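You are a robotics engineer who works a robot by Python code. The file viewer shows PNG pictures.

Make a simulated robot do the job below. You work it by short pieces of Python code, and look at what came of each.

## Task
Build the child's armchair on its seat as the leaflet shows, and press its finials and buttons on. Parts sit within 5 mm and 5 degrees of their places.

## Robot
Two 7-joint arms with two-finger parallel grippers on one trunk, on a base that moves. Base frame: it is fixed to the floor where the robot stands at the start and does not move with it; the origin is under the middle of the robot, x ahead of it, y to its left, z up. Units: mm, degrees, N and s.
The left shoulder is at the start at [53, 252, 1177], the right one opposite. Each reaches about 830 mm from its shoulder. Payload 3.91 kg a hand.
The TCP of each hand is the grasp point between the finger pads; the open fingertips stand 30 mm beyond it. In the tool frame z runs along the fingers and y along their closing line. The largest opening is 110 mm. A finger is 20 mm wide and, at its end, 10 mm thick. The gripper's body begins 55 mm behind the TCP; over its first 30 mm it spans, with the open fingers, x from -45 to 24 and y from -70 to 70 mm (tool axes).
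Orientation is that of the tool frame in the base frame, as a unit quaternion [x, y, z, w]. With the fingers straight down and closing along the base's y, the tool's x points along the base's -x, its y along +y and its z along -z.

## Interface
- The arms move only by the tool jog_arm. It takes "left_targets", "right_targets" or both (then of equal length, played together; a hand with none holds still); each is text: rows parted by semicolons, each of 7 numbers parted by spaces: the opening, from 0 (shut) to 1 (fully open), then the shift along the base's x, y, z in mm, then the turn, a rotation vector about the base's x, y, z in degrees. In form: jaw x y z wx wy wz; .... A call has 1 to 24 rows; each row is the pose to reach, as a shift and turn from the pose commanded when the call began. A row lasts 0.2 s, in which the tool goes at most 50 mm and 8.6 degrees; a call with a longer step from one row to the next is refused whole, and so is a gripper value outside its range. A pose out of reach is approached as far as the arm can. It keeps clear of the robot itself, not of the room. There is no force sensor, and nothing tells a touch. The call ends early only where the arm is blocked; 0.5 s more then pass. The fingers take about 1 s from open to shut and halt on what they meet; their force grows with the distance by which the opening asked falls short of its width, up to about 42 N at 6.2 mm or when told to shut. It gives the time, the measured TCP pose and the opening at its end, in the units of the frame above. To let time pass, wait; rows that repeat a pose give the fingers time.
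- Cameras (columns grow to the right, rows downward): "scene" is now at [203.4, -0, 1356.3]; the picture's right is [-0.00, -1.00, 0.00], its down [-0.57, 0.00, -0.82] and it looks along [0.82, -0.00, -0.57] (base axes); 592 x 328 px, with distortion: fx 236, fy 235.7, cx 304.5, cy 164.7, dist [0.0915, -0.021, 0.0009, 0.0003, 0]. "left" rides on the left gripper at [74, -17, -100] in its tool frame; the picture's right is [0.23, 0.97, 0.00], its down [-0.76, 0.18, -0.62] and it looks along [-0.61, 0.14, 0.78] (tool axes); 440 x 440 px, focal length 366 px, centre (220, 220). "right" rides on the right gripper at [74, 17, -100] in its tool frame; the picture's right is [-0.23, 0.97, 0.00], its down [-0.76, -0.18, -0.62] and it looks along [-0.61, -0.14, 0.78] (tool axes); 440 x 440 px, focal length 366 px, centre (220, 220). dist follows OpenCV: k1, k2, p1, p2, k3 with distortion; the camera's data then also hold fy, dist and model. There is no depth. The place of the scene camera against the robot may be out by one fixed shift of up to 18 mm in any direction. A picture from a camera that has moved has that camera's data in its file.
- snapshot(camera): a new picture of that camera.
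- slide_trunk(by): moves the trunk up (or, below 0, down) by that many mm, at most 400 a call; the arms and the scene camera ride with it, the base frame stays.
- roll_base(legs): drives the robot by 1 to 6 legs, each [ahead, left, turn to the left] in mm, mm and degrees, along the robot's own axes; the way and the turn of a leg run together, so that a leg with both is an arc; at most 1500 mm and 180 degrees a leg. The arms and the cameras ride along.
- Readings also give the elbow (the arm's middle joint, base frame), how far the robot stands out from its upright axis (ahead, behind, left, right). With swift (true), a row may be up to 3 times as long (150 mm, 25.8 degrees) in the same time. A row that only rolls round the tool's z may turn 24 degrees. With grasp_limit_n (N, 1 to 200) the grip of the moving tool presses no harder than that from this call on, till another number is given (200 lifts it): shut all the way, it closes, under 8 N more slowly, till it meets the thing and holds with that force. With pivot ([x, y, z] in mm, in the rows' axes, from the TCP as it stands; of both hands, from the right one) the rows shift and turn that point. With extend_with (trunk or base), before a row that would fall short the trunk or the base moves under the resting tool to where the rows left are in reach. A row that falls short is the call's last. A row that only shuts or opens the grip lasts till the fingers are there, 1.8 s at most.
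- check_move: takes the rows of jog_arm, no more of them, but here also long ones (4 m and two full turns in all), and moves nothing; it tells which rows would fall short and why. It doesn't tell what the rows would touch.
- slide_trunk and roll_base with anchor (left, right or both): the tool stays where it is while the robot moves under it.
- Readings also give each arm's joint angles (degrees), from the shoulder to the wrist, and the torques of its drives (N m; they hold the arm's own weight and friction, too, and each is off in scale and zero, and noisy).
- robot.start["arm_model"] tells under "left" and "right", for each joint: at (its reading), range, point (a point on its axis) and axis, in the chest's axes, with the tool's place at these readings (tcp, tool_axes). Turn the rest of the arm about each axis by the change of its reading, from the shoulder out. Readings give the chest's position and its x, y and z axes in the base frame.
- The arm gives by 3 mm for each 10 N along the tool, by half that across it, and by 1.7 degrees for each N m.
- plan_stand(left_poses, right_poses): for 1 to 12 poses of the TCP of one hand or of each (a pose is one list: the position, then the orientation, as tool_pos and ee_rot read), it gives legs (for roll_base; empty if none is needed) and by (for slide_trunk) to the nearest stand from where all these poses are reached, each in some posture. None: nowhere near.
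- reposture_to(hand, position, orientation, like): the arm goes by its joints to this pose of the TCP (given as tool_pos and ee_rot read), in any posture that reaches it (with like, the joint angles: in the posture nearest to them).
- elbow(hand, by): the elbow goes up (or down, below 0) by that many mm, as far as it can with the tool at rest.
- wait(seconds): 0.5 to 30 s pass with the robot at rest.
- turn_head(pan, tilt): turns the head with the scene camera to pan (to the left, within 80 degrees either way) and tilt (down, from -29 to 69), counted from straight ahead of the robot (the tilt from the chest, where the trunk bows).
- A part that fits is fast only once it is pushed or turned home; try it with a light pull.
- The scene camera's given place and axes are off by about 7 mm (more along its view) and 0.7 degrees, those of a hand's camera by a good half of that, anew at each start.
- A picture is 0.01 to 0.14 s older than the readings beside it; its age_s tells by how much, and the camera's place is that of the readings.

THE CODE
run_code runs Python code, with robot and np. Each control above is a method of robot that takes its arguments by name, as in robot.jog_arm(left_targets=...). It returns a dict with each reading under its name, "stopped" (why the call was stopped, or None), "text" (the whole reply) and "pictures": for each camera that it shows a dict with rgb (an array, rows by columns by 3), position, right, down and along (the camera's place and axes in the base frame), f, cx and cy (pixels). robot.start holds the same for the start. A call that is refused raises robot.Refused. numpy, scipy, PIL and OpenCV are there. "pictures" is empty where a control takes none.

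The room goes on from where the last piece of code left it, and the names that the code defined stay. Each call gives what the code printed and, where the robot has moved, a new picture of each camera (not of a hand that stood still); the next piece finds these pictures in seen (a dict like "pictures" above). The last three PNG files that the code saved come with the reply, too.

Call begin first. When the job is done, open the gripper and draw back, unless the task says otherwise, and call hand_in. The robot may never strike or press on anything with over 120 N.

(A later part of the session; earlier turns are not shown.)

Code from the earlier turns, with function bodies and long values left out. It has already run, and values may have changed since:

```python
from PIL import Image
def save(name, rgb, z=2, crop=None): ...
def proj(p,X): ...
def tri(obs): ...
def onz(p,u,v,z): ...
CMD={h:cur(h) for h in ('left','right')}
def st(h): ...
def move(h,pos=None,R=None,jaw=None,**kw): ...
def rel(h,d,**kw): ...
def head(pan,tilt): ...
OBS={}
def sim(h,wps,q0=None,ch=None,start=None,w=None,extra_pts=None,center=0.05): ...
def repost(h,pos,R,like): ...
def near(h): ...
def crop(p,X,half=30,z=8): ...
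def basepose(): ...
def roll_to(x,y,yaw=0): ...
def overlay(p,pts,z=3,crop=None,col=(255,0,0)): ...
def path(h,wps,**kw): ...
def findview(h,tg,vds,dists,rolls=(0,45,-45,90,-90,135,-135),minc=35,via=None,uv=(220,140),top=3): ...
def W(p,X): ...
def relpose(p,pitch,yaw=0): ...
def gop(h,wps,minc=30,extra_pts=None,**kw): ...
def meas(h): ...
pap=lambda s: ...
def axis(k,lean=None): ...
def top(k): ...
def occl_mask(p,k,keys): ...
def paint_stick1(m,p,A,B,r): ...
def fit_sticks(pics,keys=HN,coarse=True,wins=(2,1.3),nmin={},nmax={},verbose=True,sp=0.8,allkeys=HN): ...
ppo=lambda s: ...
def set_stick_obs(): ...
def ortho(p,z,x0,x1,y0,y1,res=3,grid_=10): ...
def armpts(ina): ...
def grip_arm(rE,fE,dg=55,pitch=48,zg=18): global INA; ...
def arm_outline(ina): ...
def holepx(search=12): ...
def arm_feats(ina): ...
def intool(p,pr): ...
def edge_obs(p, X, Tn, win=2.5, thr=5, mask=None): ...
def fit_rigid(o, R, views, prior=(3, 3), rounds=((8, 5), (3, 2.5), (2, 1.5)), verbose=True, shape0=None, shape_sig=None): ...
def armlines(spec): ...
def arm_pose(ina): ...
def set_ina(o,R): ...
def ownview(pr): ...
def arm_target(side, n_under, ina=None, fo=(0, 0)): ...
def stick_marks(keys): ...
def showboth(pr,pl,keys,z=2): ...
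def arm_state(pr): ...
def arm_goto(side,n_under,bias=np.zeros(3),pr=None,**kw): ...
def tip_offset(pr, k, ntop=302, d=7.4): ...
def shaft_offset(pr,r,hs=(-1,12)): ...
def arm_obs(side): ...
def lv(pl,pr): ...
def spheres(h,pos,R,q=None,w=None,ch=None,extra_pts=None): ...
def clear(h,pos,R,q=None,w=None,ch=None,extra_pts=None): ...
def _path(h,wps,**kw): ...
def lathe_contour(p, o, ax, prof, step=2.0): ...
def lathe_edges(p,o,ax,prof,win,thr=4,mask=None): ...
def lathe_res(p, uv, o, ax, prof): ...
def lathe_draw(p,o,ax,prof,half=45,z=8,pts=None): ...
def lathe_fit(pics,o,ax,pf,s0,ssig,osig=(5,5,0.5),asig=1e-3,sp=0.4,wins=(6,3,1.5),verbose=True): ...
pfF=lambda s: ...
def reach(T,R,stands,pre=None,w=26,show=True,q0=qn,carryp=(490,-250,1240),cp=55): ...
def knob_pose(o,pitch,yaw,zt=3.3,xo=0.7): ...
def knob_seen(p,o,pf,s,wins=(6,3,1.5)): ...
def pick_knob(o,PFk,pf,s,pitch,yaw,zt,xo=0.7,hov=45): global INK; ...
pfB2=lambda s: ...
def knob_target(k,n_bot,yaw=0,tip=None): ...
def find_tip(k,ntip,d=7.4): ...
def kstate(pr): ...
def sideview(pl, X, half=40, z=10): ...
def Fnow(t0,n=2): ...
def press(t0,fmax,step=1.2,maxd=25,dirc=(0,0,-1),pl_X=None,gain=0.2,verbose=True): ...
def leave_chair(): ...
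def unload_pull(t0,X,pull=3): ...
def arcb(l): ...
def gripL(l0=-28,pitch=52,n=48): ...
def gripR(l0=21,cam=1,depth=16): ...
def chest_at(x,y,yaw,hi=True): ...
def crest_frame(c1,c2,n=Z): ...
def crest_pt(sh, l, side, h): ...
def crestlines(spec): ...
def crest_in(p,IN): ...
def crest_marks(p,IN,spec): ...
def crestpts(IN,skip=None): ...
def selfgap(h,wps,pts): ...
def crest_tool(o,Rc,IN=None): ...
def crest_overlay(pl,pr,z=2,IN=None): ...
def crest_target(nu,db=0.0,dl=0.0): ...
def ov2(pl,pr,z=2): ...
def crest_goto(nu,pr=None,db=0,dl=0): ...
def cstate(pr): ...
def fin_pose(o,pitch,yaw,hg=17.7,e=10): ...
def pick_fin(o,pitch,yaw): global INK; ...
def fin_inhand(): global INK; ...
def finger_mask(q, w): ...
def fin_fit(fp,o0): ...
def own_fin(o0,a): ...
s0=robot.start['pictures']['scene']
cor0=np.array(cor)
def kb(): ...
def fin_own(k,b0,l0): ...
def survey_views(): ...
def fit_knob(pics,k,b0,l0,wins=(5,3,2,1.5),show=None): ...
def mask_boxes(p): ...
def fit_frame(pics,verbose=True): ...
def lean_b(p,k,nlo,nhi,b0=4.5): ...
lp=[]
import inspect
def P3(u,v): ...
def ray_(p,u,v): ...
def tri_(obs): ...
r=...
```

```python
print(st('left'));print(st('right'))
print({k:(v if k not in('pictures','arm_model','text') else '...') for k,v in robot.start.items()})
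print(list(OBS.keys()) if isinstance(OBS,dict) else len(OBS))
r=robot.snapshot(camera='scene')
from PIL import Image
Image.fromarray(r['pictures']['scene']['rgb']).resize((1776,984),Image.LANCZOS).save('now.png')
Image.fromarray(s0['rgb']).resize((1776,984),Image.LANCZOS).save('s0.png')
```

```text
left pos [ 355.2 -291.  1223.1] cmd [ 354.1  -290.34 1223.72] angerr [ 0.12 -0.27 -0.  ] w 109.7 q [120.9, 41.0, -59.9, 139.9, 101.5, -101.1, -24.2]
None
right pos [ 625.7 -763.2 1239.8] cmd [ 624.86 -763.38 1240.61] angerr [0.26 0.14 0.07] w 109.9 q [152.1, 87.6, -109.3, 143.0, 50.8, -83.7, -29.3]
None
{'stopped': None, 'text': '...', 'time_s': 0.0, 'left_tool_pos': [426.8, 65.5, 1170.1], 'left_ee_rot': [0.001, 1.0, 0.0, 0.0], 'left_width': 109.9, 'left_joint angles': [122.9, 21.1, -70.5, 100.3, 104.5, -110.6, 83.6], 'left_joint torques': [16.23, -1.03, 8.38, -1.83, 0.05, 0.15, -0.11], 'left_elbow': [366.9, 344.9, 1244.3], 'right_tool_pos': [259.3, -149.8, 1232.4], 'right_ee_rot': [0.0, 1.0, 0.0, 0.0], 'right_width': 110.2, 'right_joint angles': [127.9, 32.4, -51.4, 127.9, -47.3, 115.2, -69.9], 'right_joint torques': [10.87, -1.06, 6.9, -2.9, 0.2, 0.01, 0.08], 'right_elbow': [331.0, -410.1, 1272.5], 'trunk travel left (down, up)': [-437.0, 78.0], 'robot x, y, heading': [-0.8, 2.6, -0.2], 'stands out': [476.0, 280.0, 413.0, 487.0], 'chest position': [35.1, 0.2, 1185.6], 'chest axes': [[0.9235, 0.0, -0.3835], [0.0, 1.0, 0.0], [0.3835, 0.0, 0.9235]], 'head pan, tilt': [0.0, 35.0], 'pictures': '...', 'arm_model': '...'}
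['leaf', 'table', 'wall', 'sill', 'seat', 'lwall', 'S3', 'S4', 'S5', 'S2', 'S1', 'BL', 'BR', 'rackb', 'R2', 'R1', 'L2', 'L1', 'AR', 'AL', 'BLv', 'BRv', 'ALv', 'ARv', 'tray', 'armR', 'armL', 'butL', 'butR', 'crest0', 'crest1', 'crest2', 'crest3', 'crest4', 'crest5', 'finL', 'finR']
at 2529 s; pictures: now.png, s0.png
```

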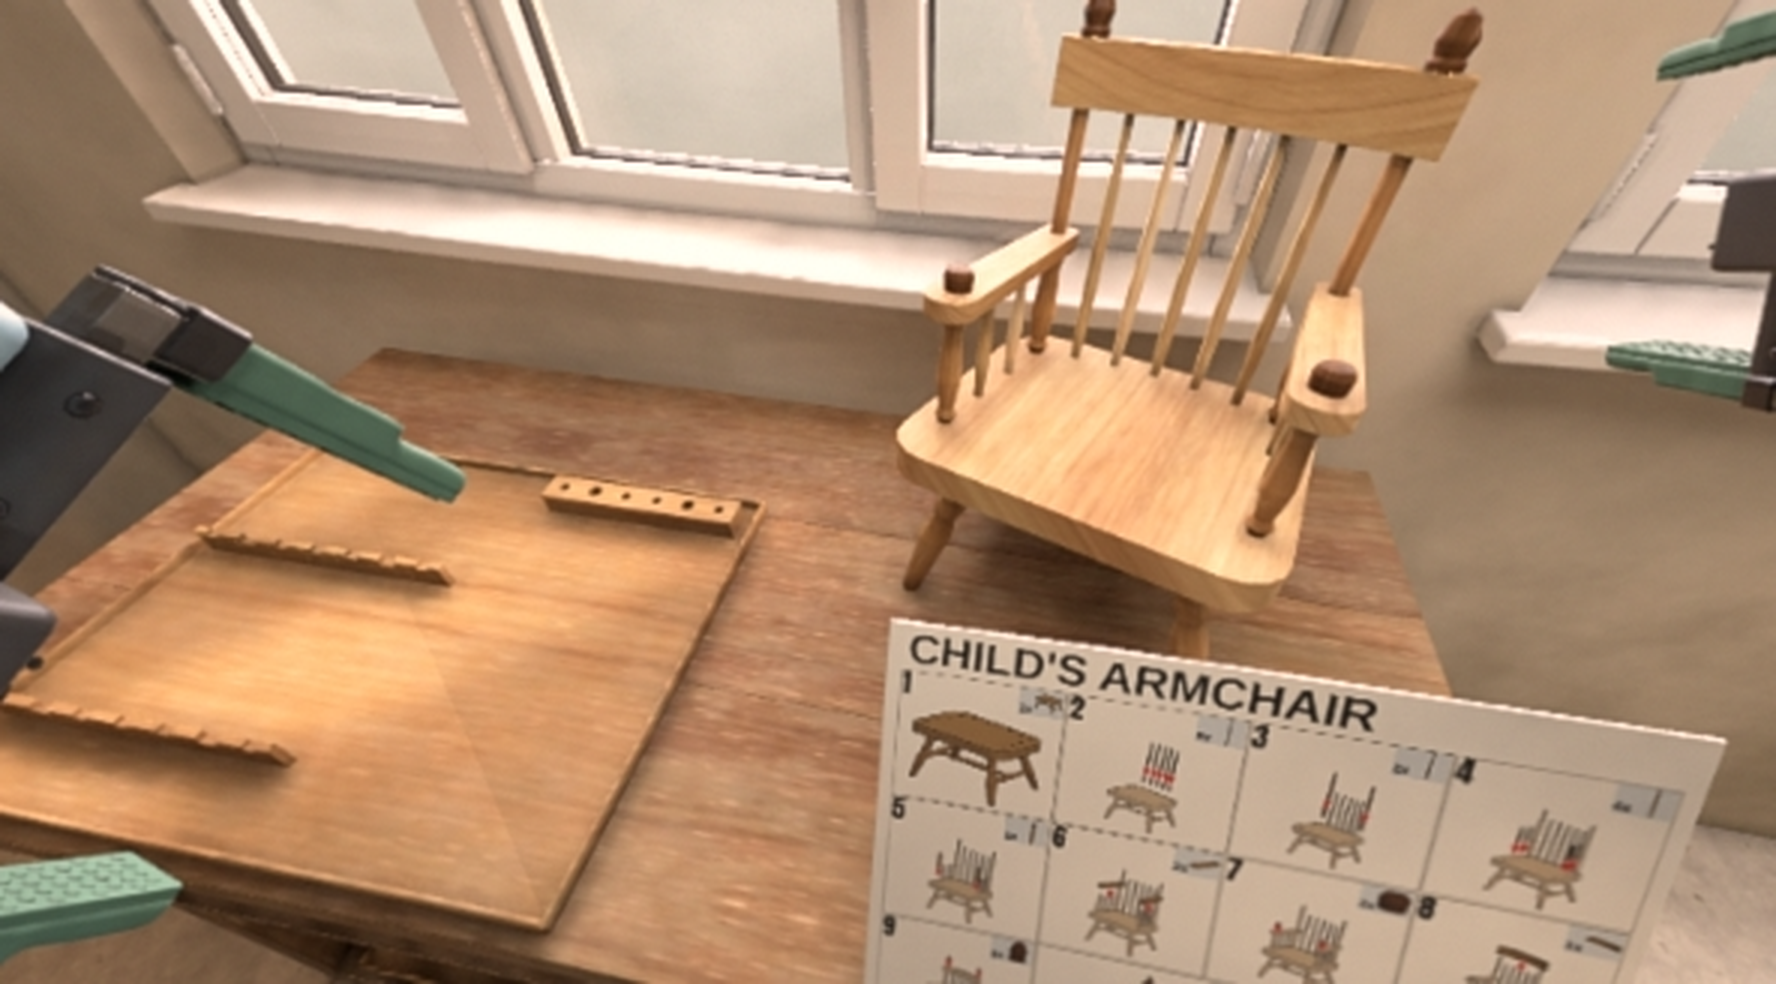

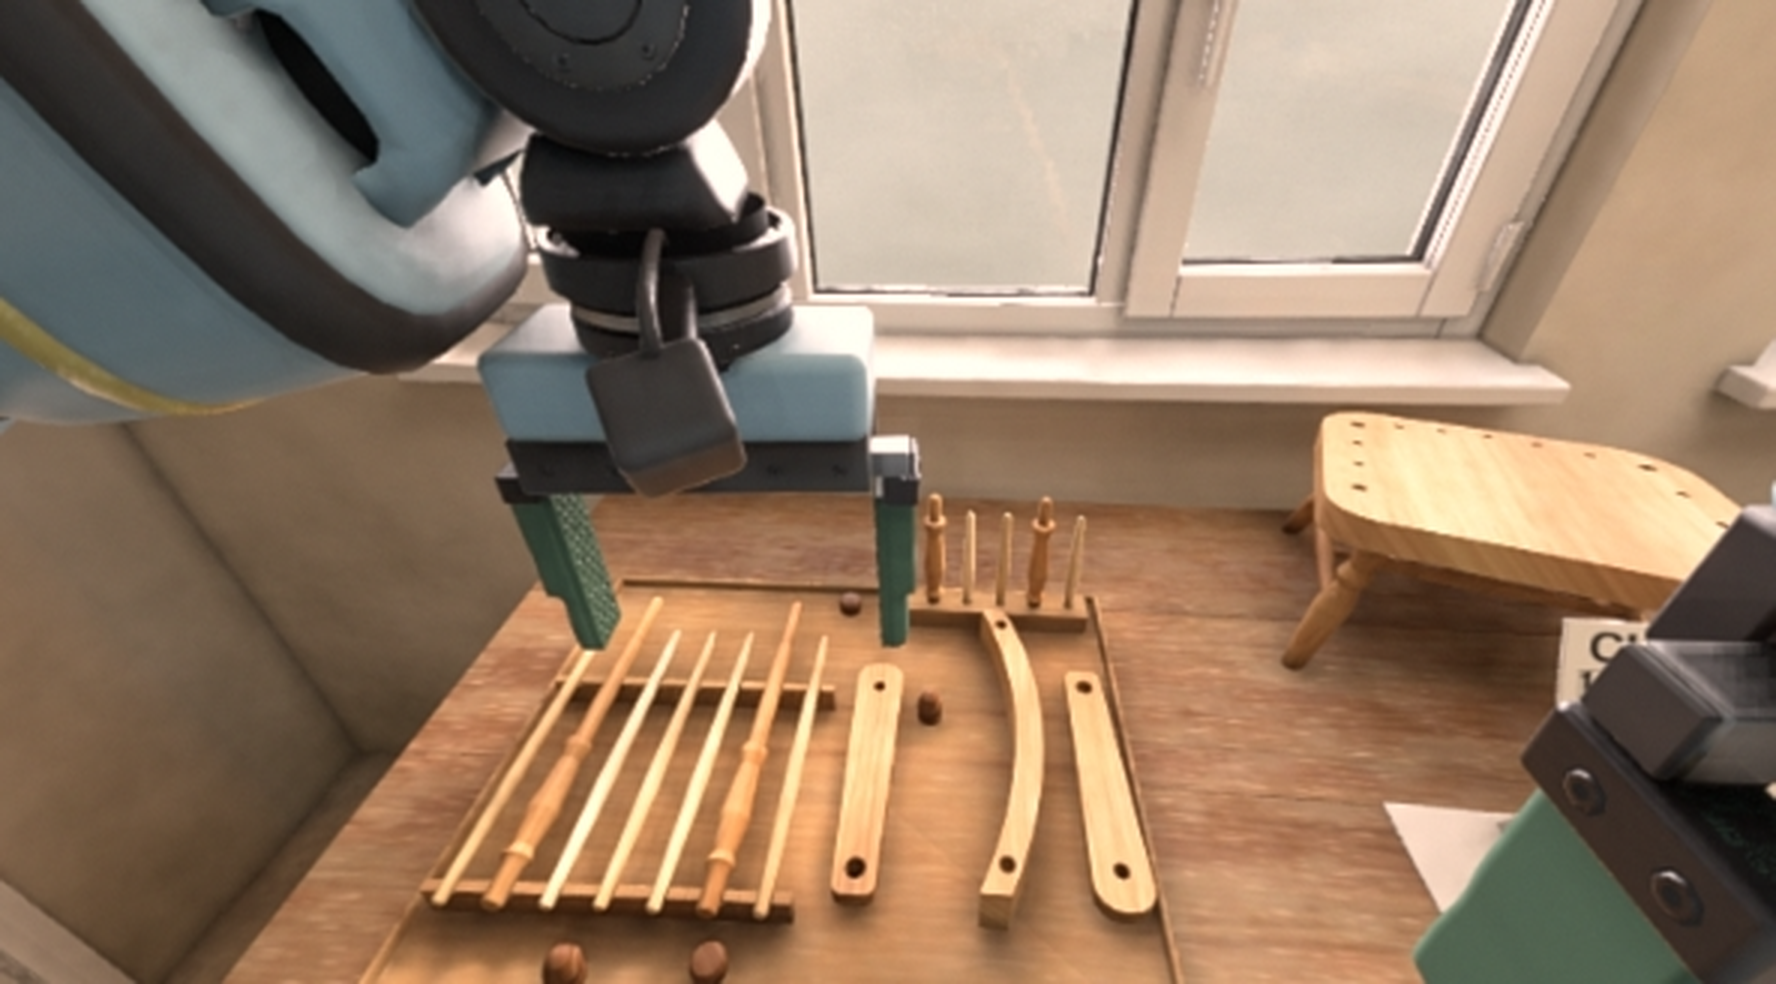

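```python
pn=r['pictures']['scene']
for n,a,b,z in [('foot',(1293,662),(913,585),765),('traycorner',(1097,599),(763,504),775),('leafTL',(1562,619),(892,619),1023),('silltip',(1569,386),(1291,325),None)]:
    if z is None: continue
    A=np.array(onz(s0,*P3(*a),z));B=np.array(onz(pn,*P3(*b),z))
    print(n,A.round(1),B.round(1),(B-A).round(1),np.linalg.norm(B-A).round(1))
print('TR now',np.round(onz(pn,*P3(1725,740),1023),1))
print(OBS['leaf']); print(OBS['table'])
print(basepose())
```

```text
foot [ 737.6 -403.9  765. ] [ 735.9 -408.5  765. ] [-1.7 -4.6  0. ] 4.9
traycorner [ 820.8 -214.6  775. ] [ 822.7 -215.8  775. ] [ 2.  -1.2  0. ] 2.3
leafTL [ 544.4 -406.3 1023. ] [ 511.3 -428.8 1023. ] [-33.  -22.5   0. ] 40.0
TR now [ 505.2 -852.7 1023. ]
('box', array([ 436.5, -635. ,  890. ]), array([[-0.02, -1.  ,  0.  ],
       [ 0.51, -0.01,  0.86],
       [-0.86,  0.01,  0.51]]), array([216., 155.,   4.]))
('box', array([ 709.66, -220.69,  380.  ]), array([[ 1.  , -0.06,  0.  ],
       [ 0.06,  1.  , -0.  ],
       [ 0.  ,  0.  ,  1.  ]]), array([345., 700., 380.]))
[ 103.9  -515.3    18.17]
at 2529 s; pictures: none, as the robot has not moved
```

```python
print(near('right')); print(near('left'))
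print(CMD['right'])
pR,RR_=CMD['right'][0],CMD['right'][1]
for d in [(-40,-100,20),(-60,-120,20),(-80,-150,10),(0,-120,20)]:
    try:
        out=sim('right',[(np.array(pR)+np.array(d),RR_)])
        print(d,out)
    except Exception as e: print(d,'err',e)
```

```text
{'armR': 114, 'butR': 123, 'AR': 129}
{'leaf': 245, 'other': 372, 'armL': 405}
(array([ 624.86, -763.38, 1240.61]), Rotation.from_matrix(array([[ 0.08, -0.43,  0.9 ],
                            [-0.98, -0.19, -0.  ],
                            [ 0.17, -0.88, -0.44]])))
(-40, -100, 20) {'err': 0.8, 'margin': 0, 'q': array([132., 109., -77., 143.,  65., -77., -51.]), 'near': {'armR': 137, 'butR': 147, 'AR': 154, 'ARv': 168}}
(-60, -120, 20) {'err': 7.7, 'margin': 0, 'q': array([129., 115., -72., 143.,  69., -74., -55.]), 'near': {'armR': 137, 'butR': 147, 'AR': 154, 'ARv': 168}}
(-80, -150, 10) {'err': 15.5, 'margin': 0, 'q': array([127., 124., -71., 143.,  73., -69., -62.]), 'near': {'armR': 137, 'butR': 148, 'AR': 154, 'leaf': 164}}
(0, -120, 20) {'err': 0.0, 'margin': 2, 'q': array([127., 107., -78., 135.,  63., -71., -54.]), 'near': {'armR': 132, 'butR': 140, 'AR': 147, 'ARv': 162}}
at 2529 s; pictures: none, as the robot has not moved
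```

```python
ok=gop('right',[(np.array(pR)+np.array((0,-120,20)),RR_)],60)
assert ok is not False
st('right'); st('left')
assert CMD['right'][0][2]>1200 and CMD['left'][0][2]>1200
roll_to(5,-545,18)
print(basepose()); st('right'); st('left'); print(near('right'),near('left'))
head(-25,25)
r=robot.snapshot(camera='scene'); pf=r['pictures']['scene']
Image.fromarray(pf['rgb']).resize((1776,984),Image.LANCZOS).save('final.png')
```

```text
right pos [ 627.  -883.5 1259.7] cmd [ 624.86 -883.38 1260.61] angerr [0.26 0.14 0.07] w 109.9 q [152.8, 106.3, -98.8, 134.1, 61.0, -77.4, -58.1]
left pos [ 355.5 -290.4 1222.9] cmd [ 354.1  -290.34 1223.72] angerr [ 0.06 -0.18 -0.02] w 109.7 q [120.8, 41.1, -59.9, 139.9, 101.5, -101.0, -24.3]
base [6.6, -540.7, 18.3] None []
[   6.6  -540.7    18.17]
right pos [ 528.1 -910.3 1259.8] cmd [ 528.1 -910.3 1259.8] angerr [0. 0. 0.] w 109.9 q [152.8, 106.3, -98.8, 134.2, 60.9, -77.5, -57.9]
left pos [ 256.4 -320.4 1222.2] cmd [ 256.4 -320.4 1222.2] angerr [0. 0. 0.] w 109.7 q [120.8, 41.1, -59.9, 139.9, 101.5, -101.0, -24.3]
{'leaf': 178, 'armR': 273, 'butR': 288} {'leaf': 289, 'table': 435, 'tray': 448}
at 2533 s; pictures: scene, right, left, final.png
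```

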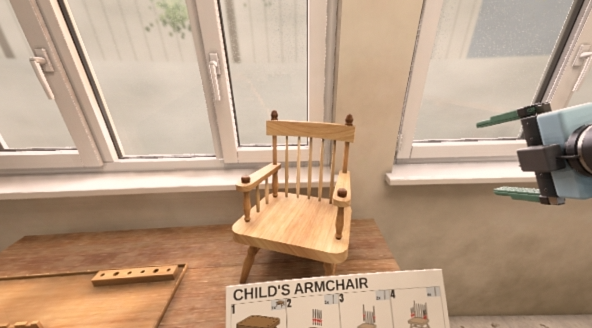

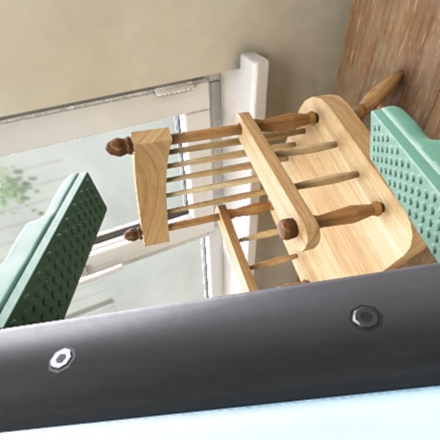

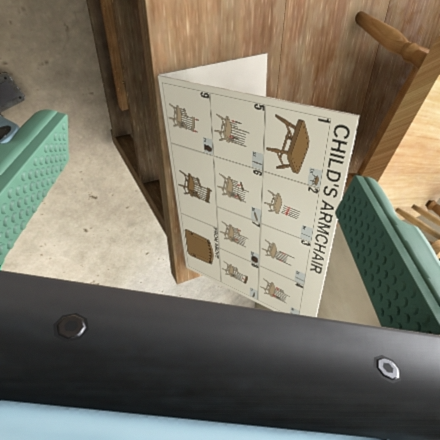

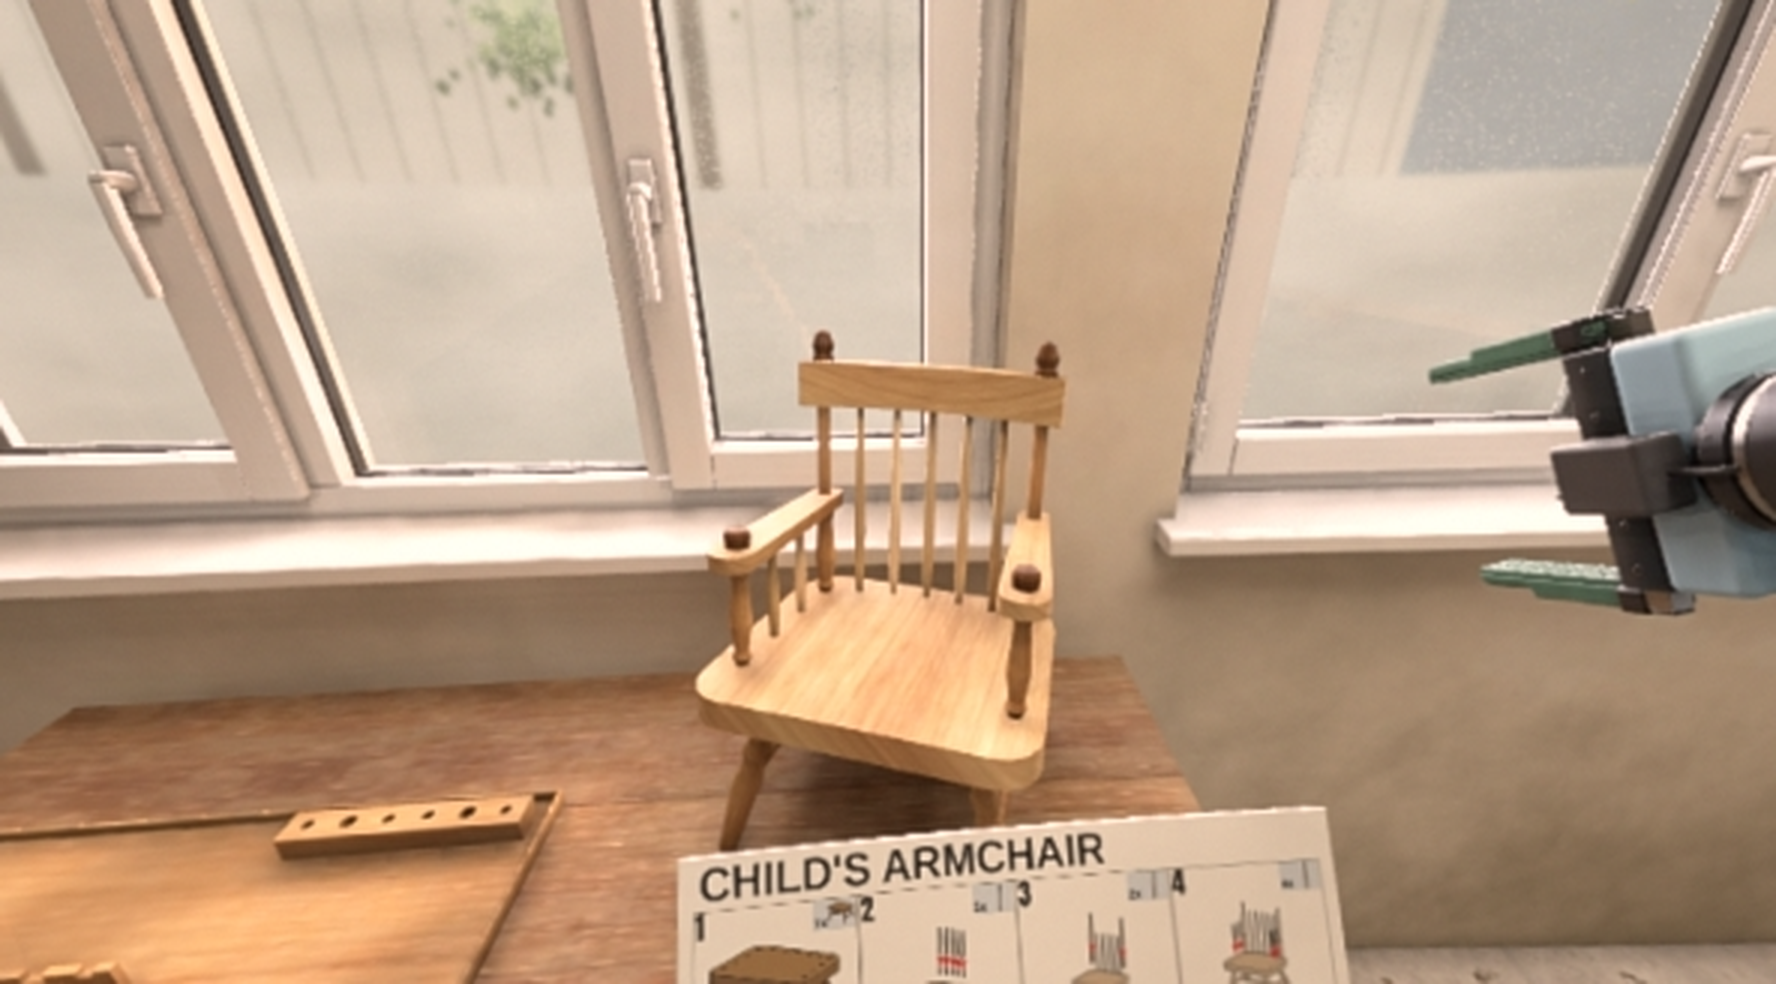

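```python
robot.wait(seconds=5)
pa=robot.snapshot(camera='scene')['pictures']['scene']
pr=robot.snapshot(camera='right')['pictures']['right']
Image.fromarray(pa['rgb'][95:295,205:385]).resize((1080,1200),Image.LANCZOS).save('chair_last.png')
Image.fromarray(pr['rgb']).rotate(-90).resize((1100,1100),Image.LANCZOS).save('chair_side.png')
print(np.abs(pa['rgb'].astype(int)-pf['rgb'].astype(int))[95:295,205:385].mean())
```

```text
1.8358333333333334
at 2538 s; pictures: scene, chair_last.png, chair_side.png
```

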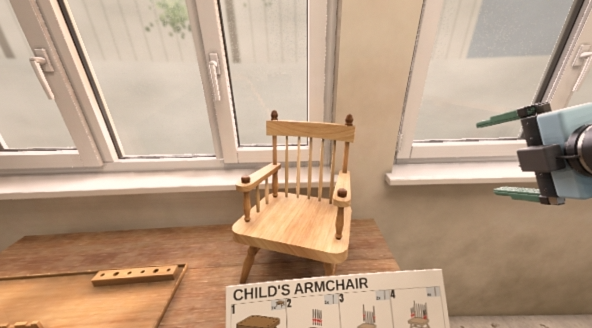

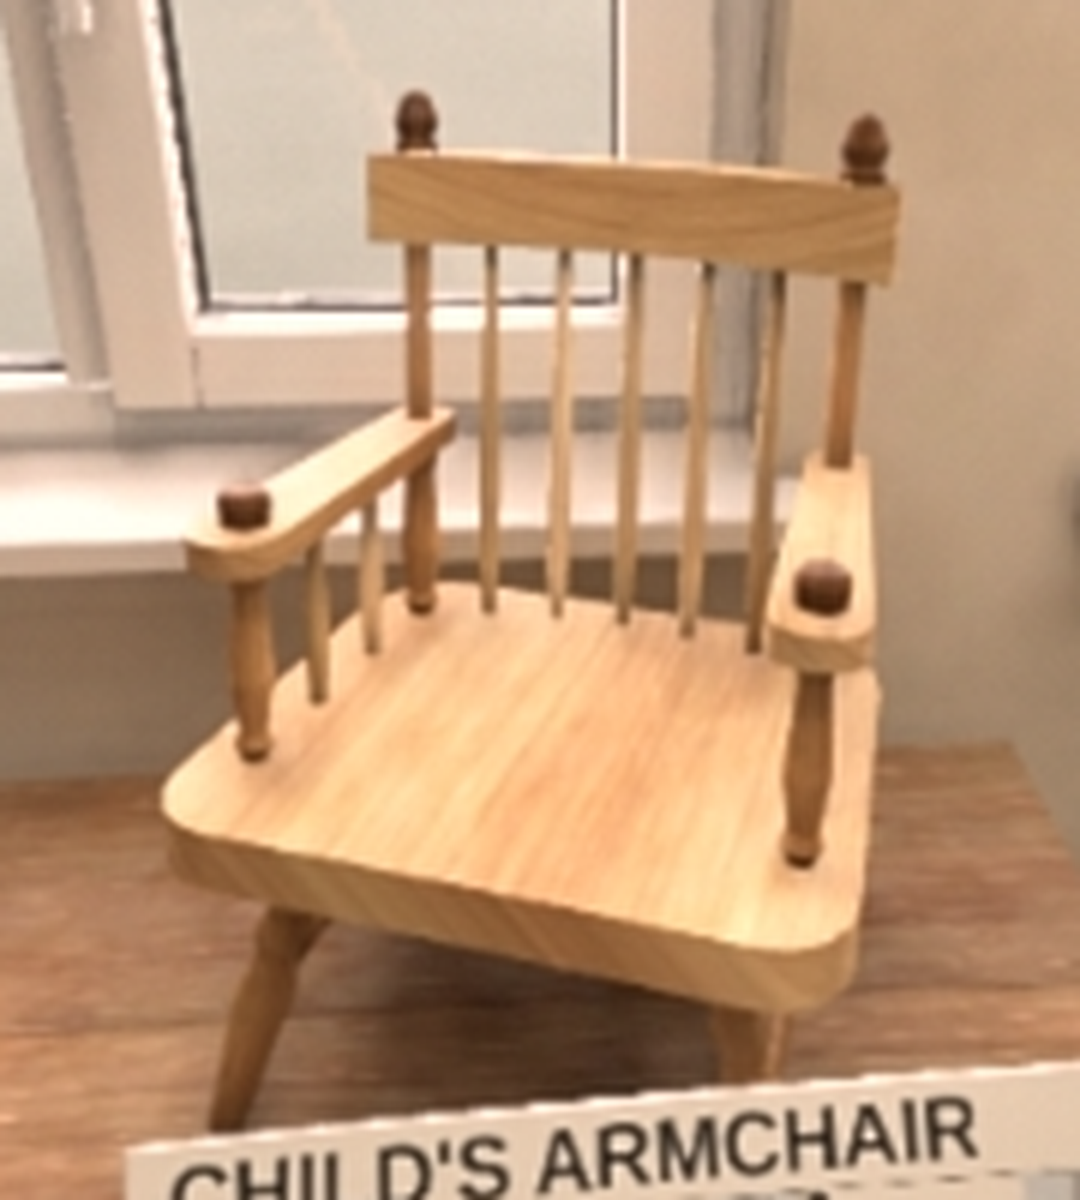

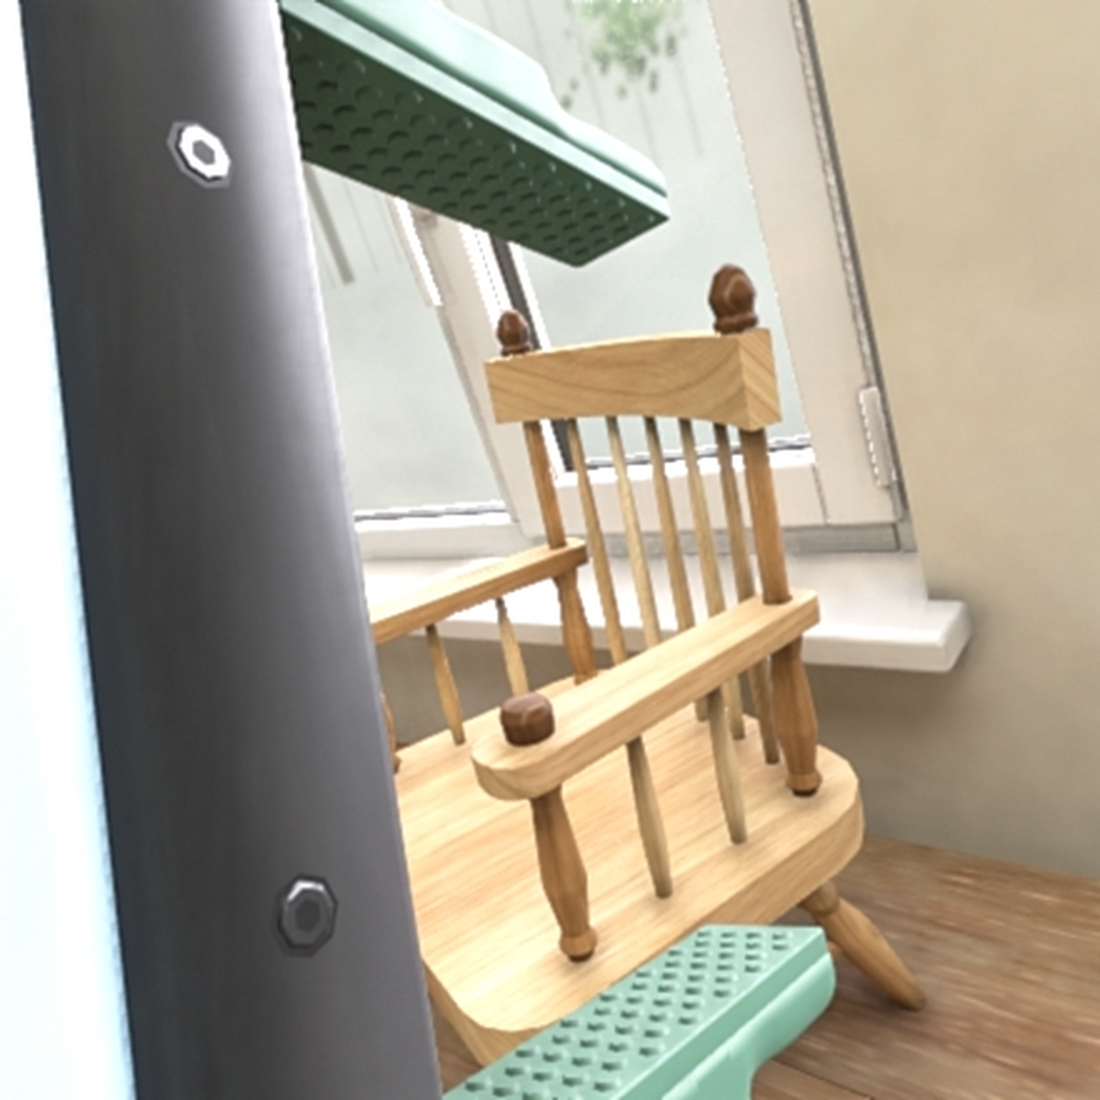

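Request:
hand_in()

```text
Handed in.
```

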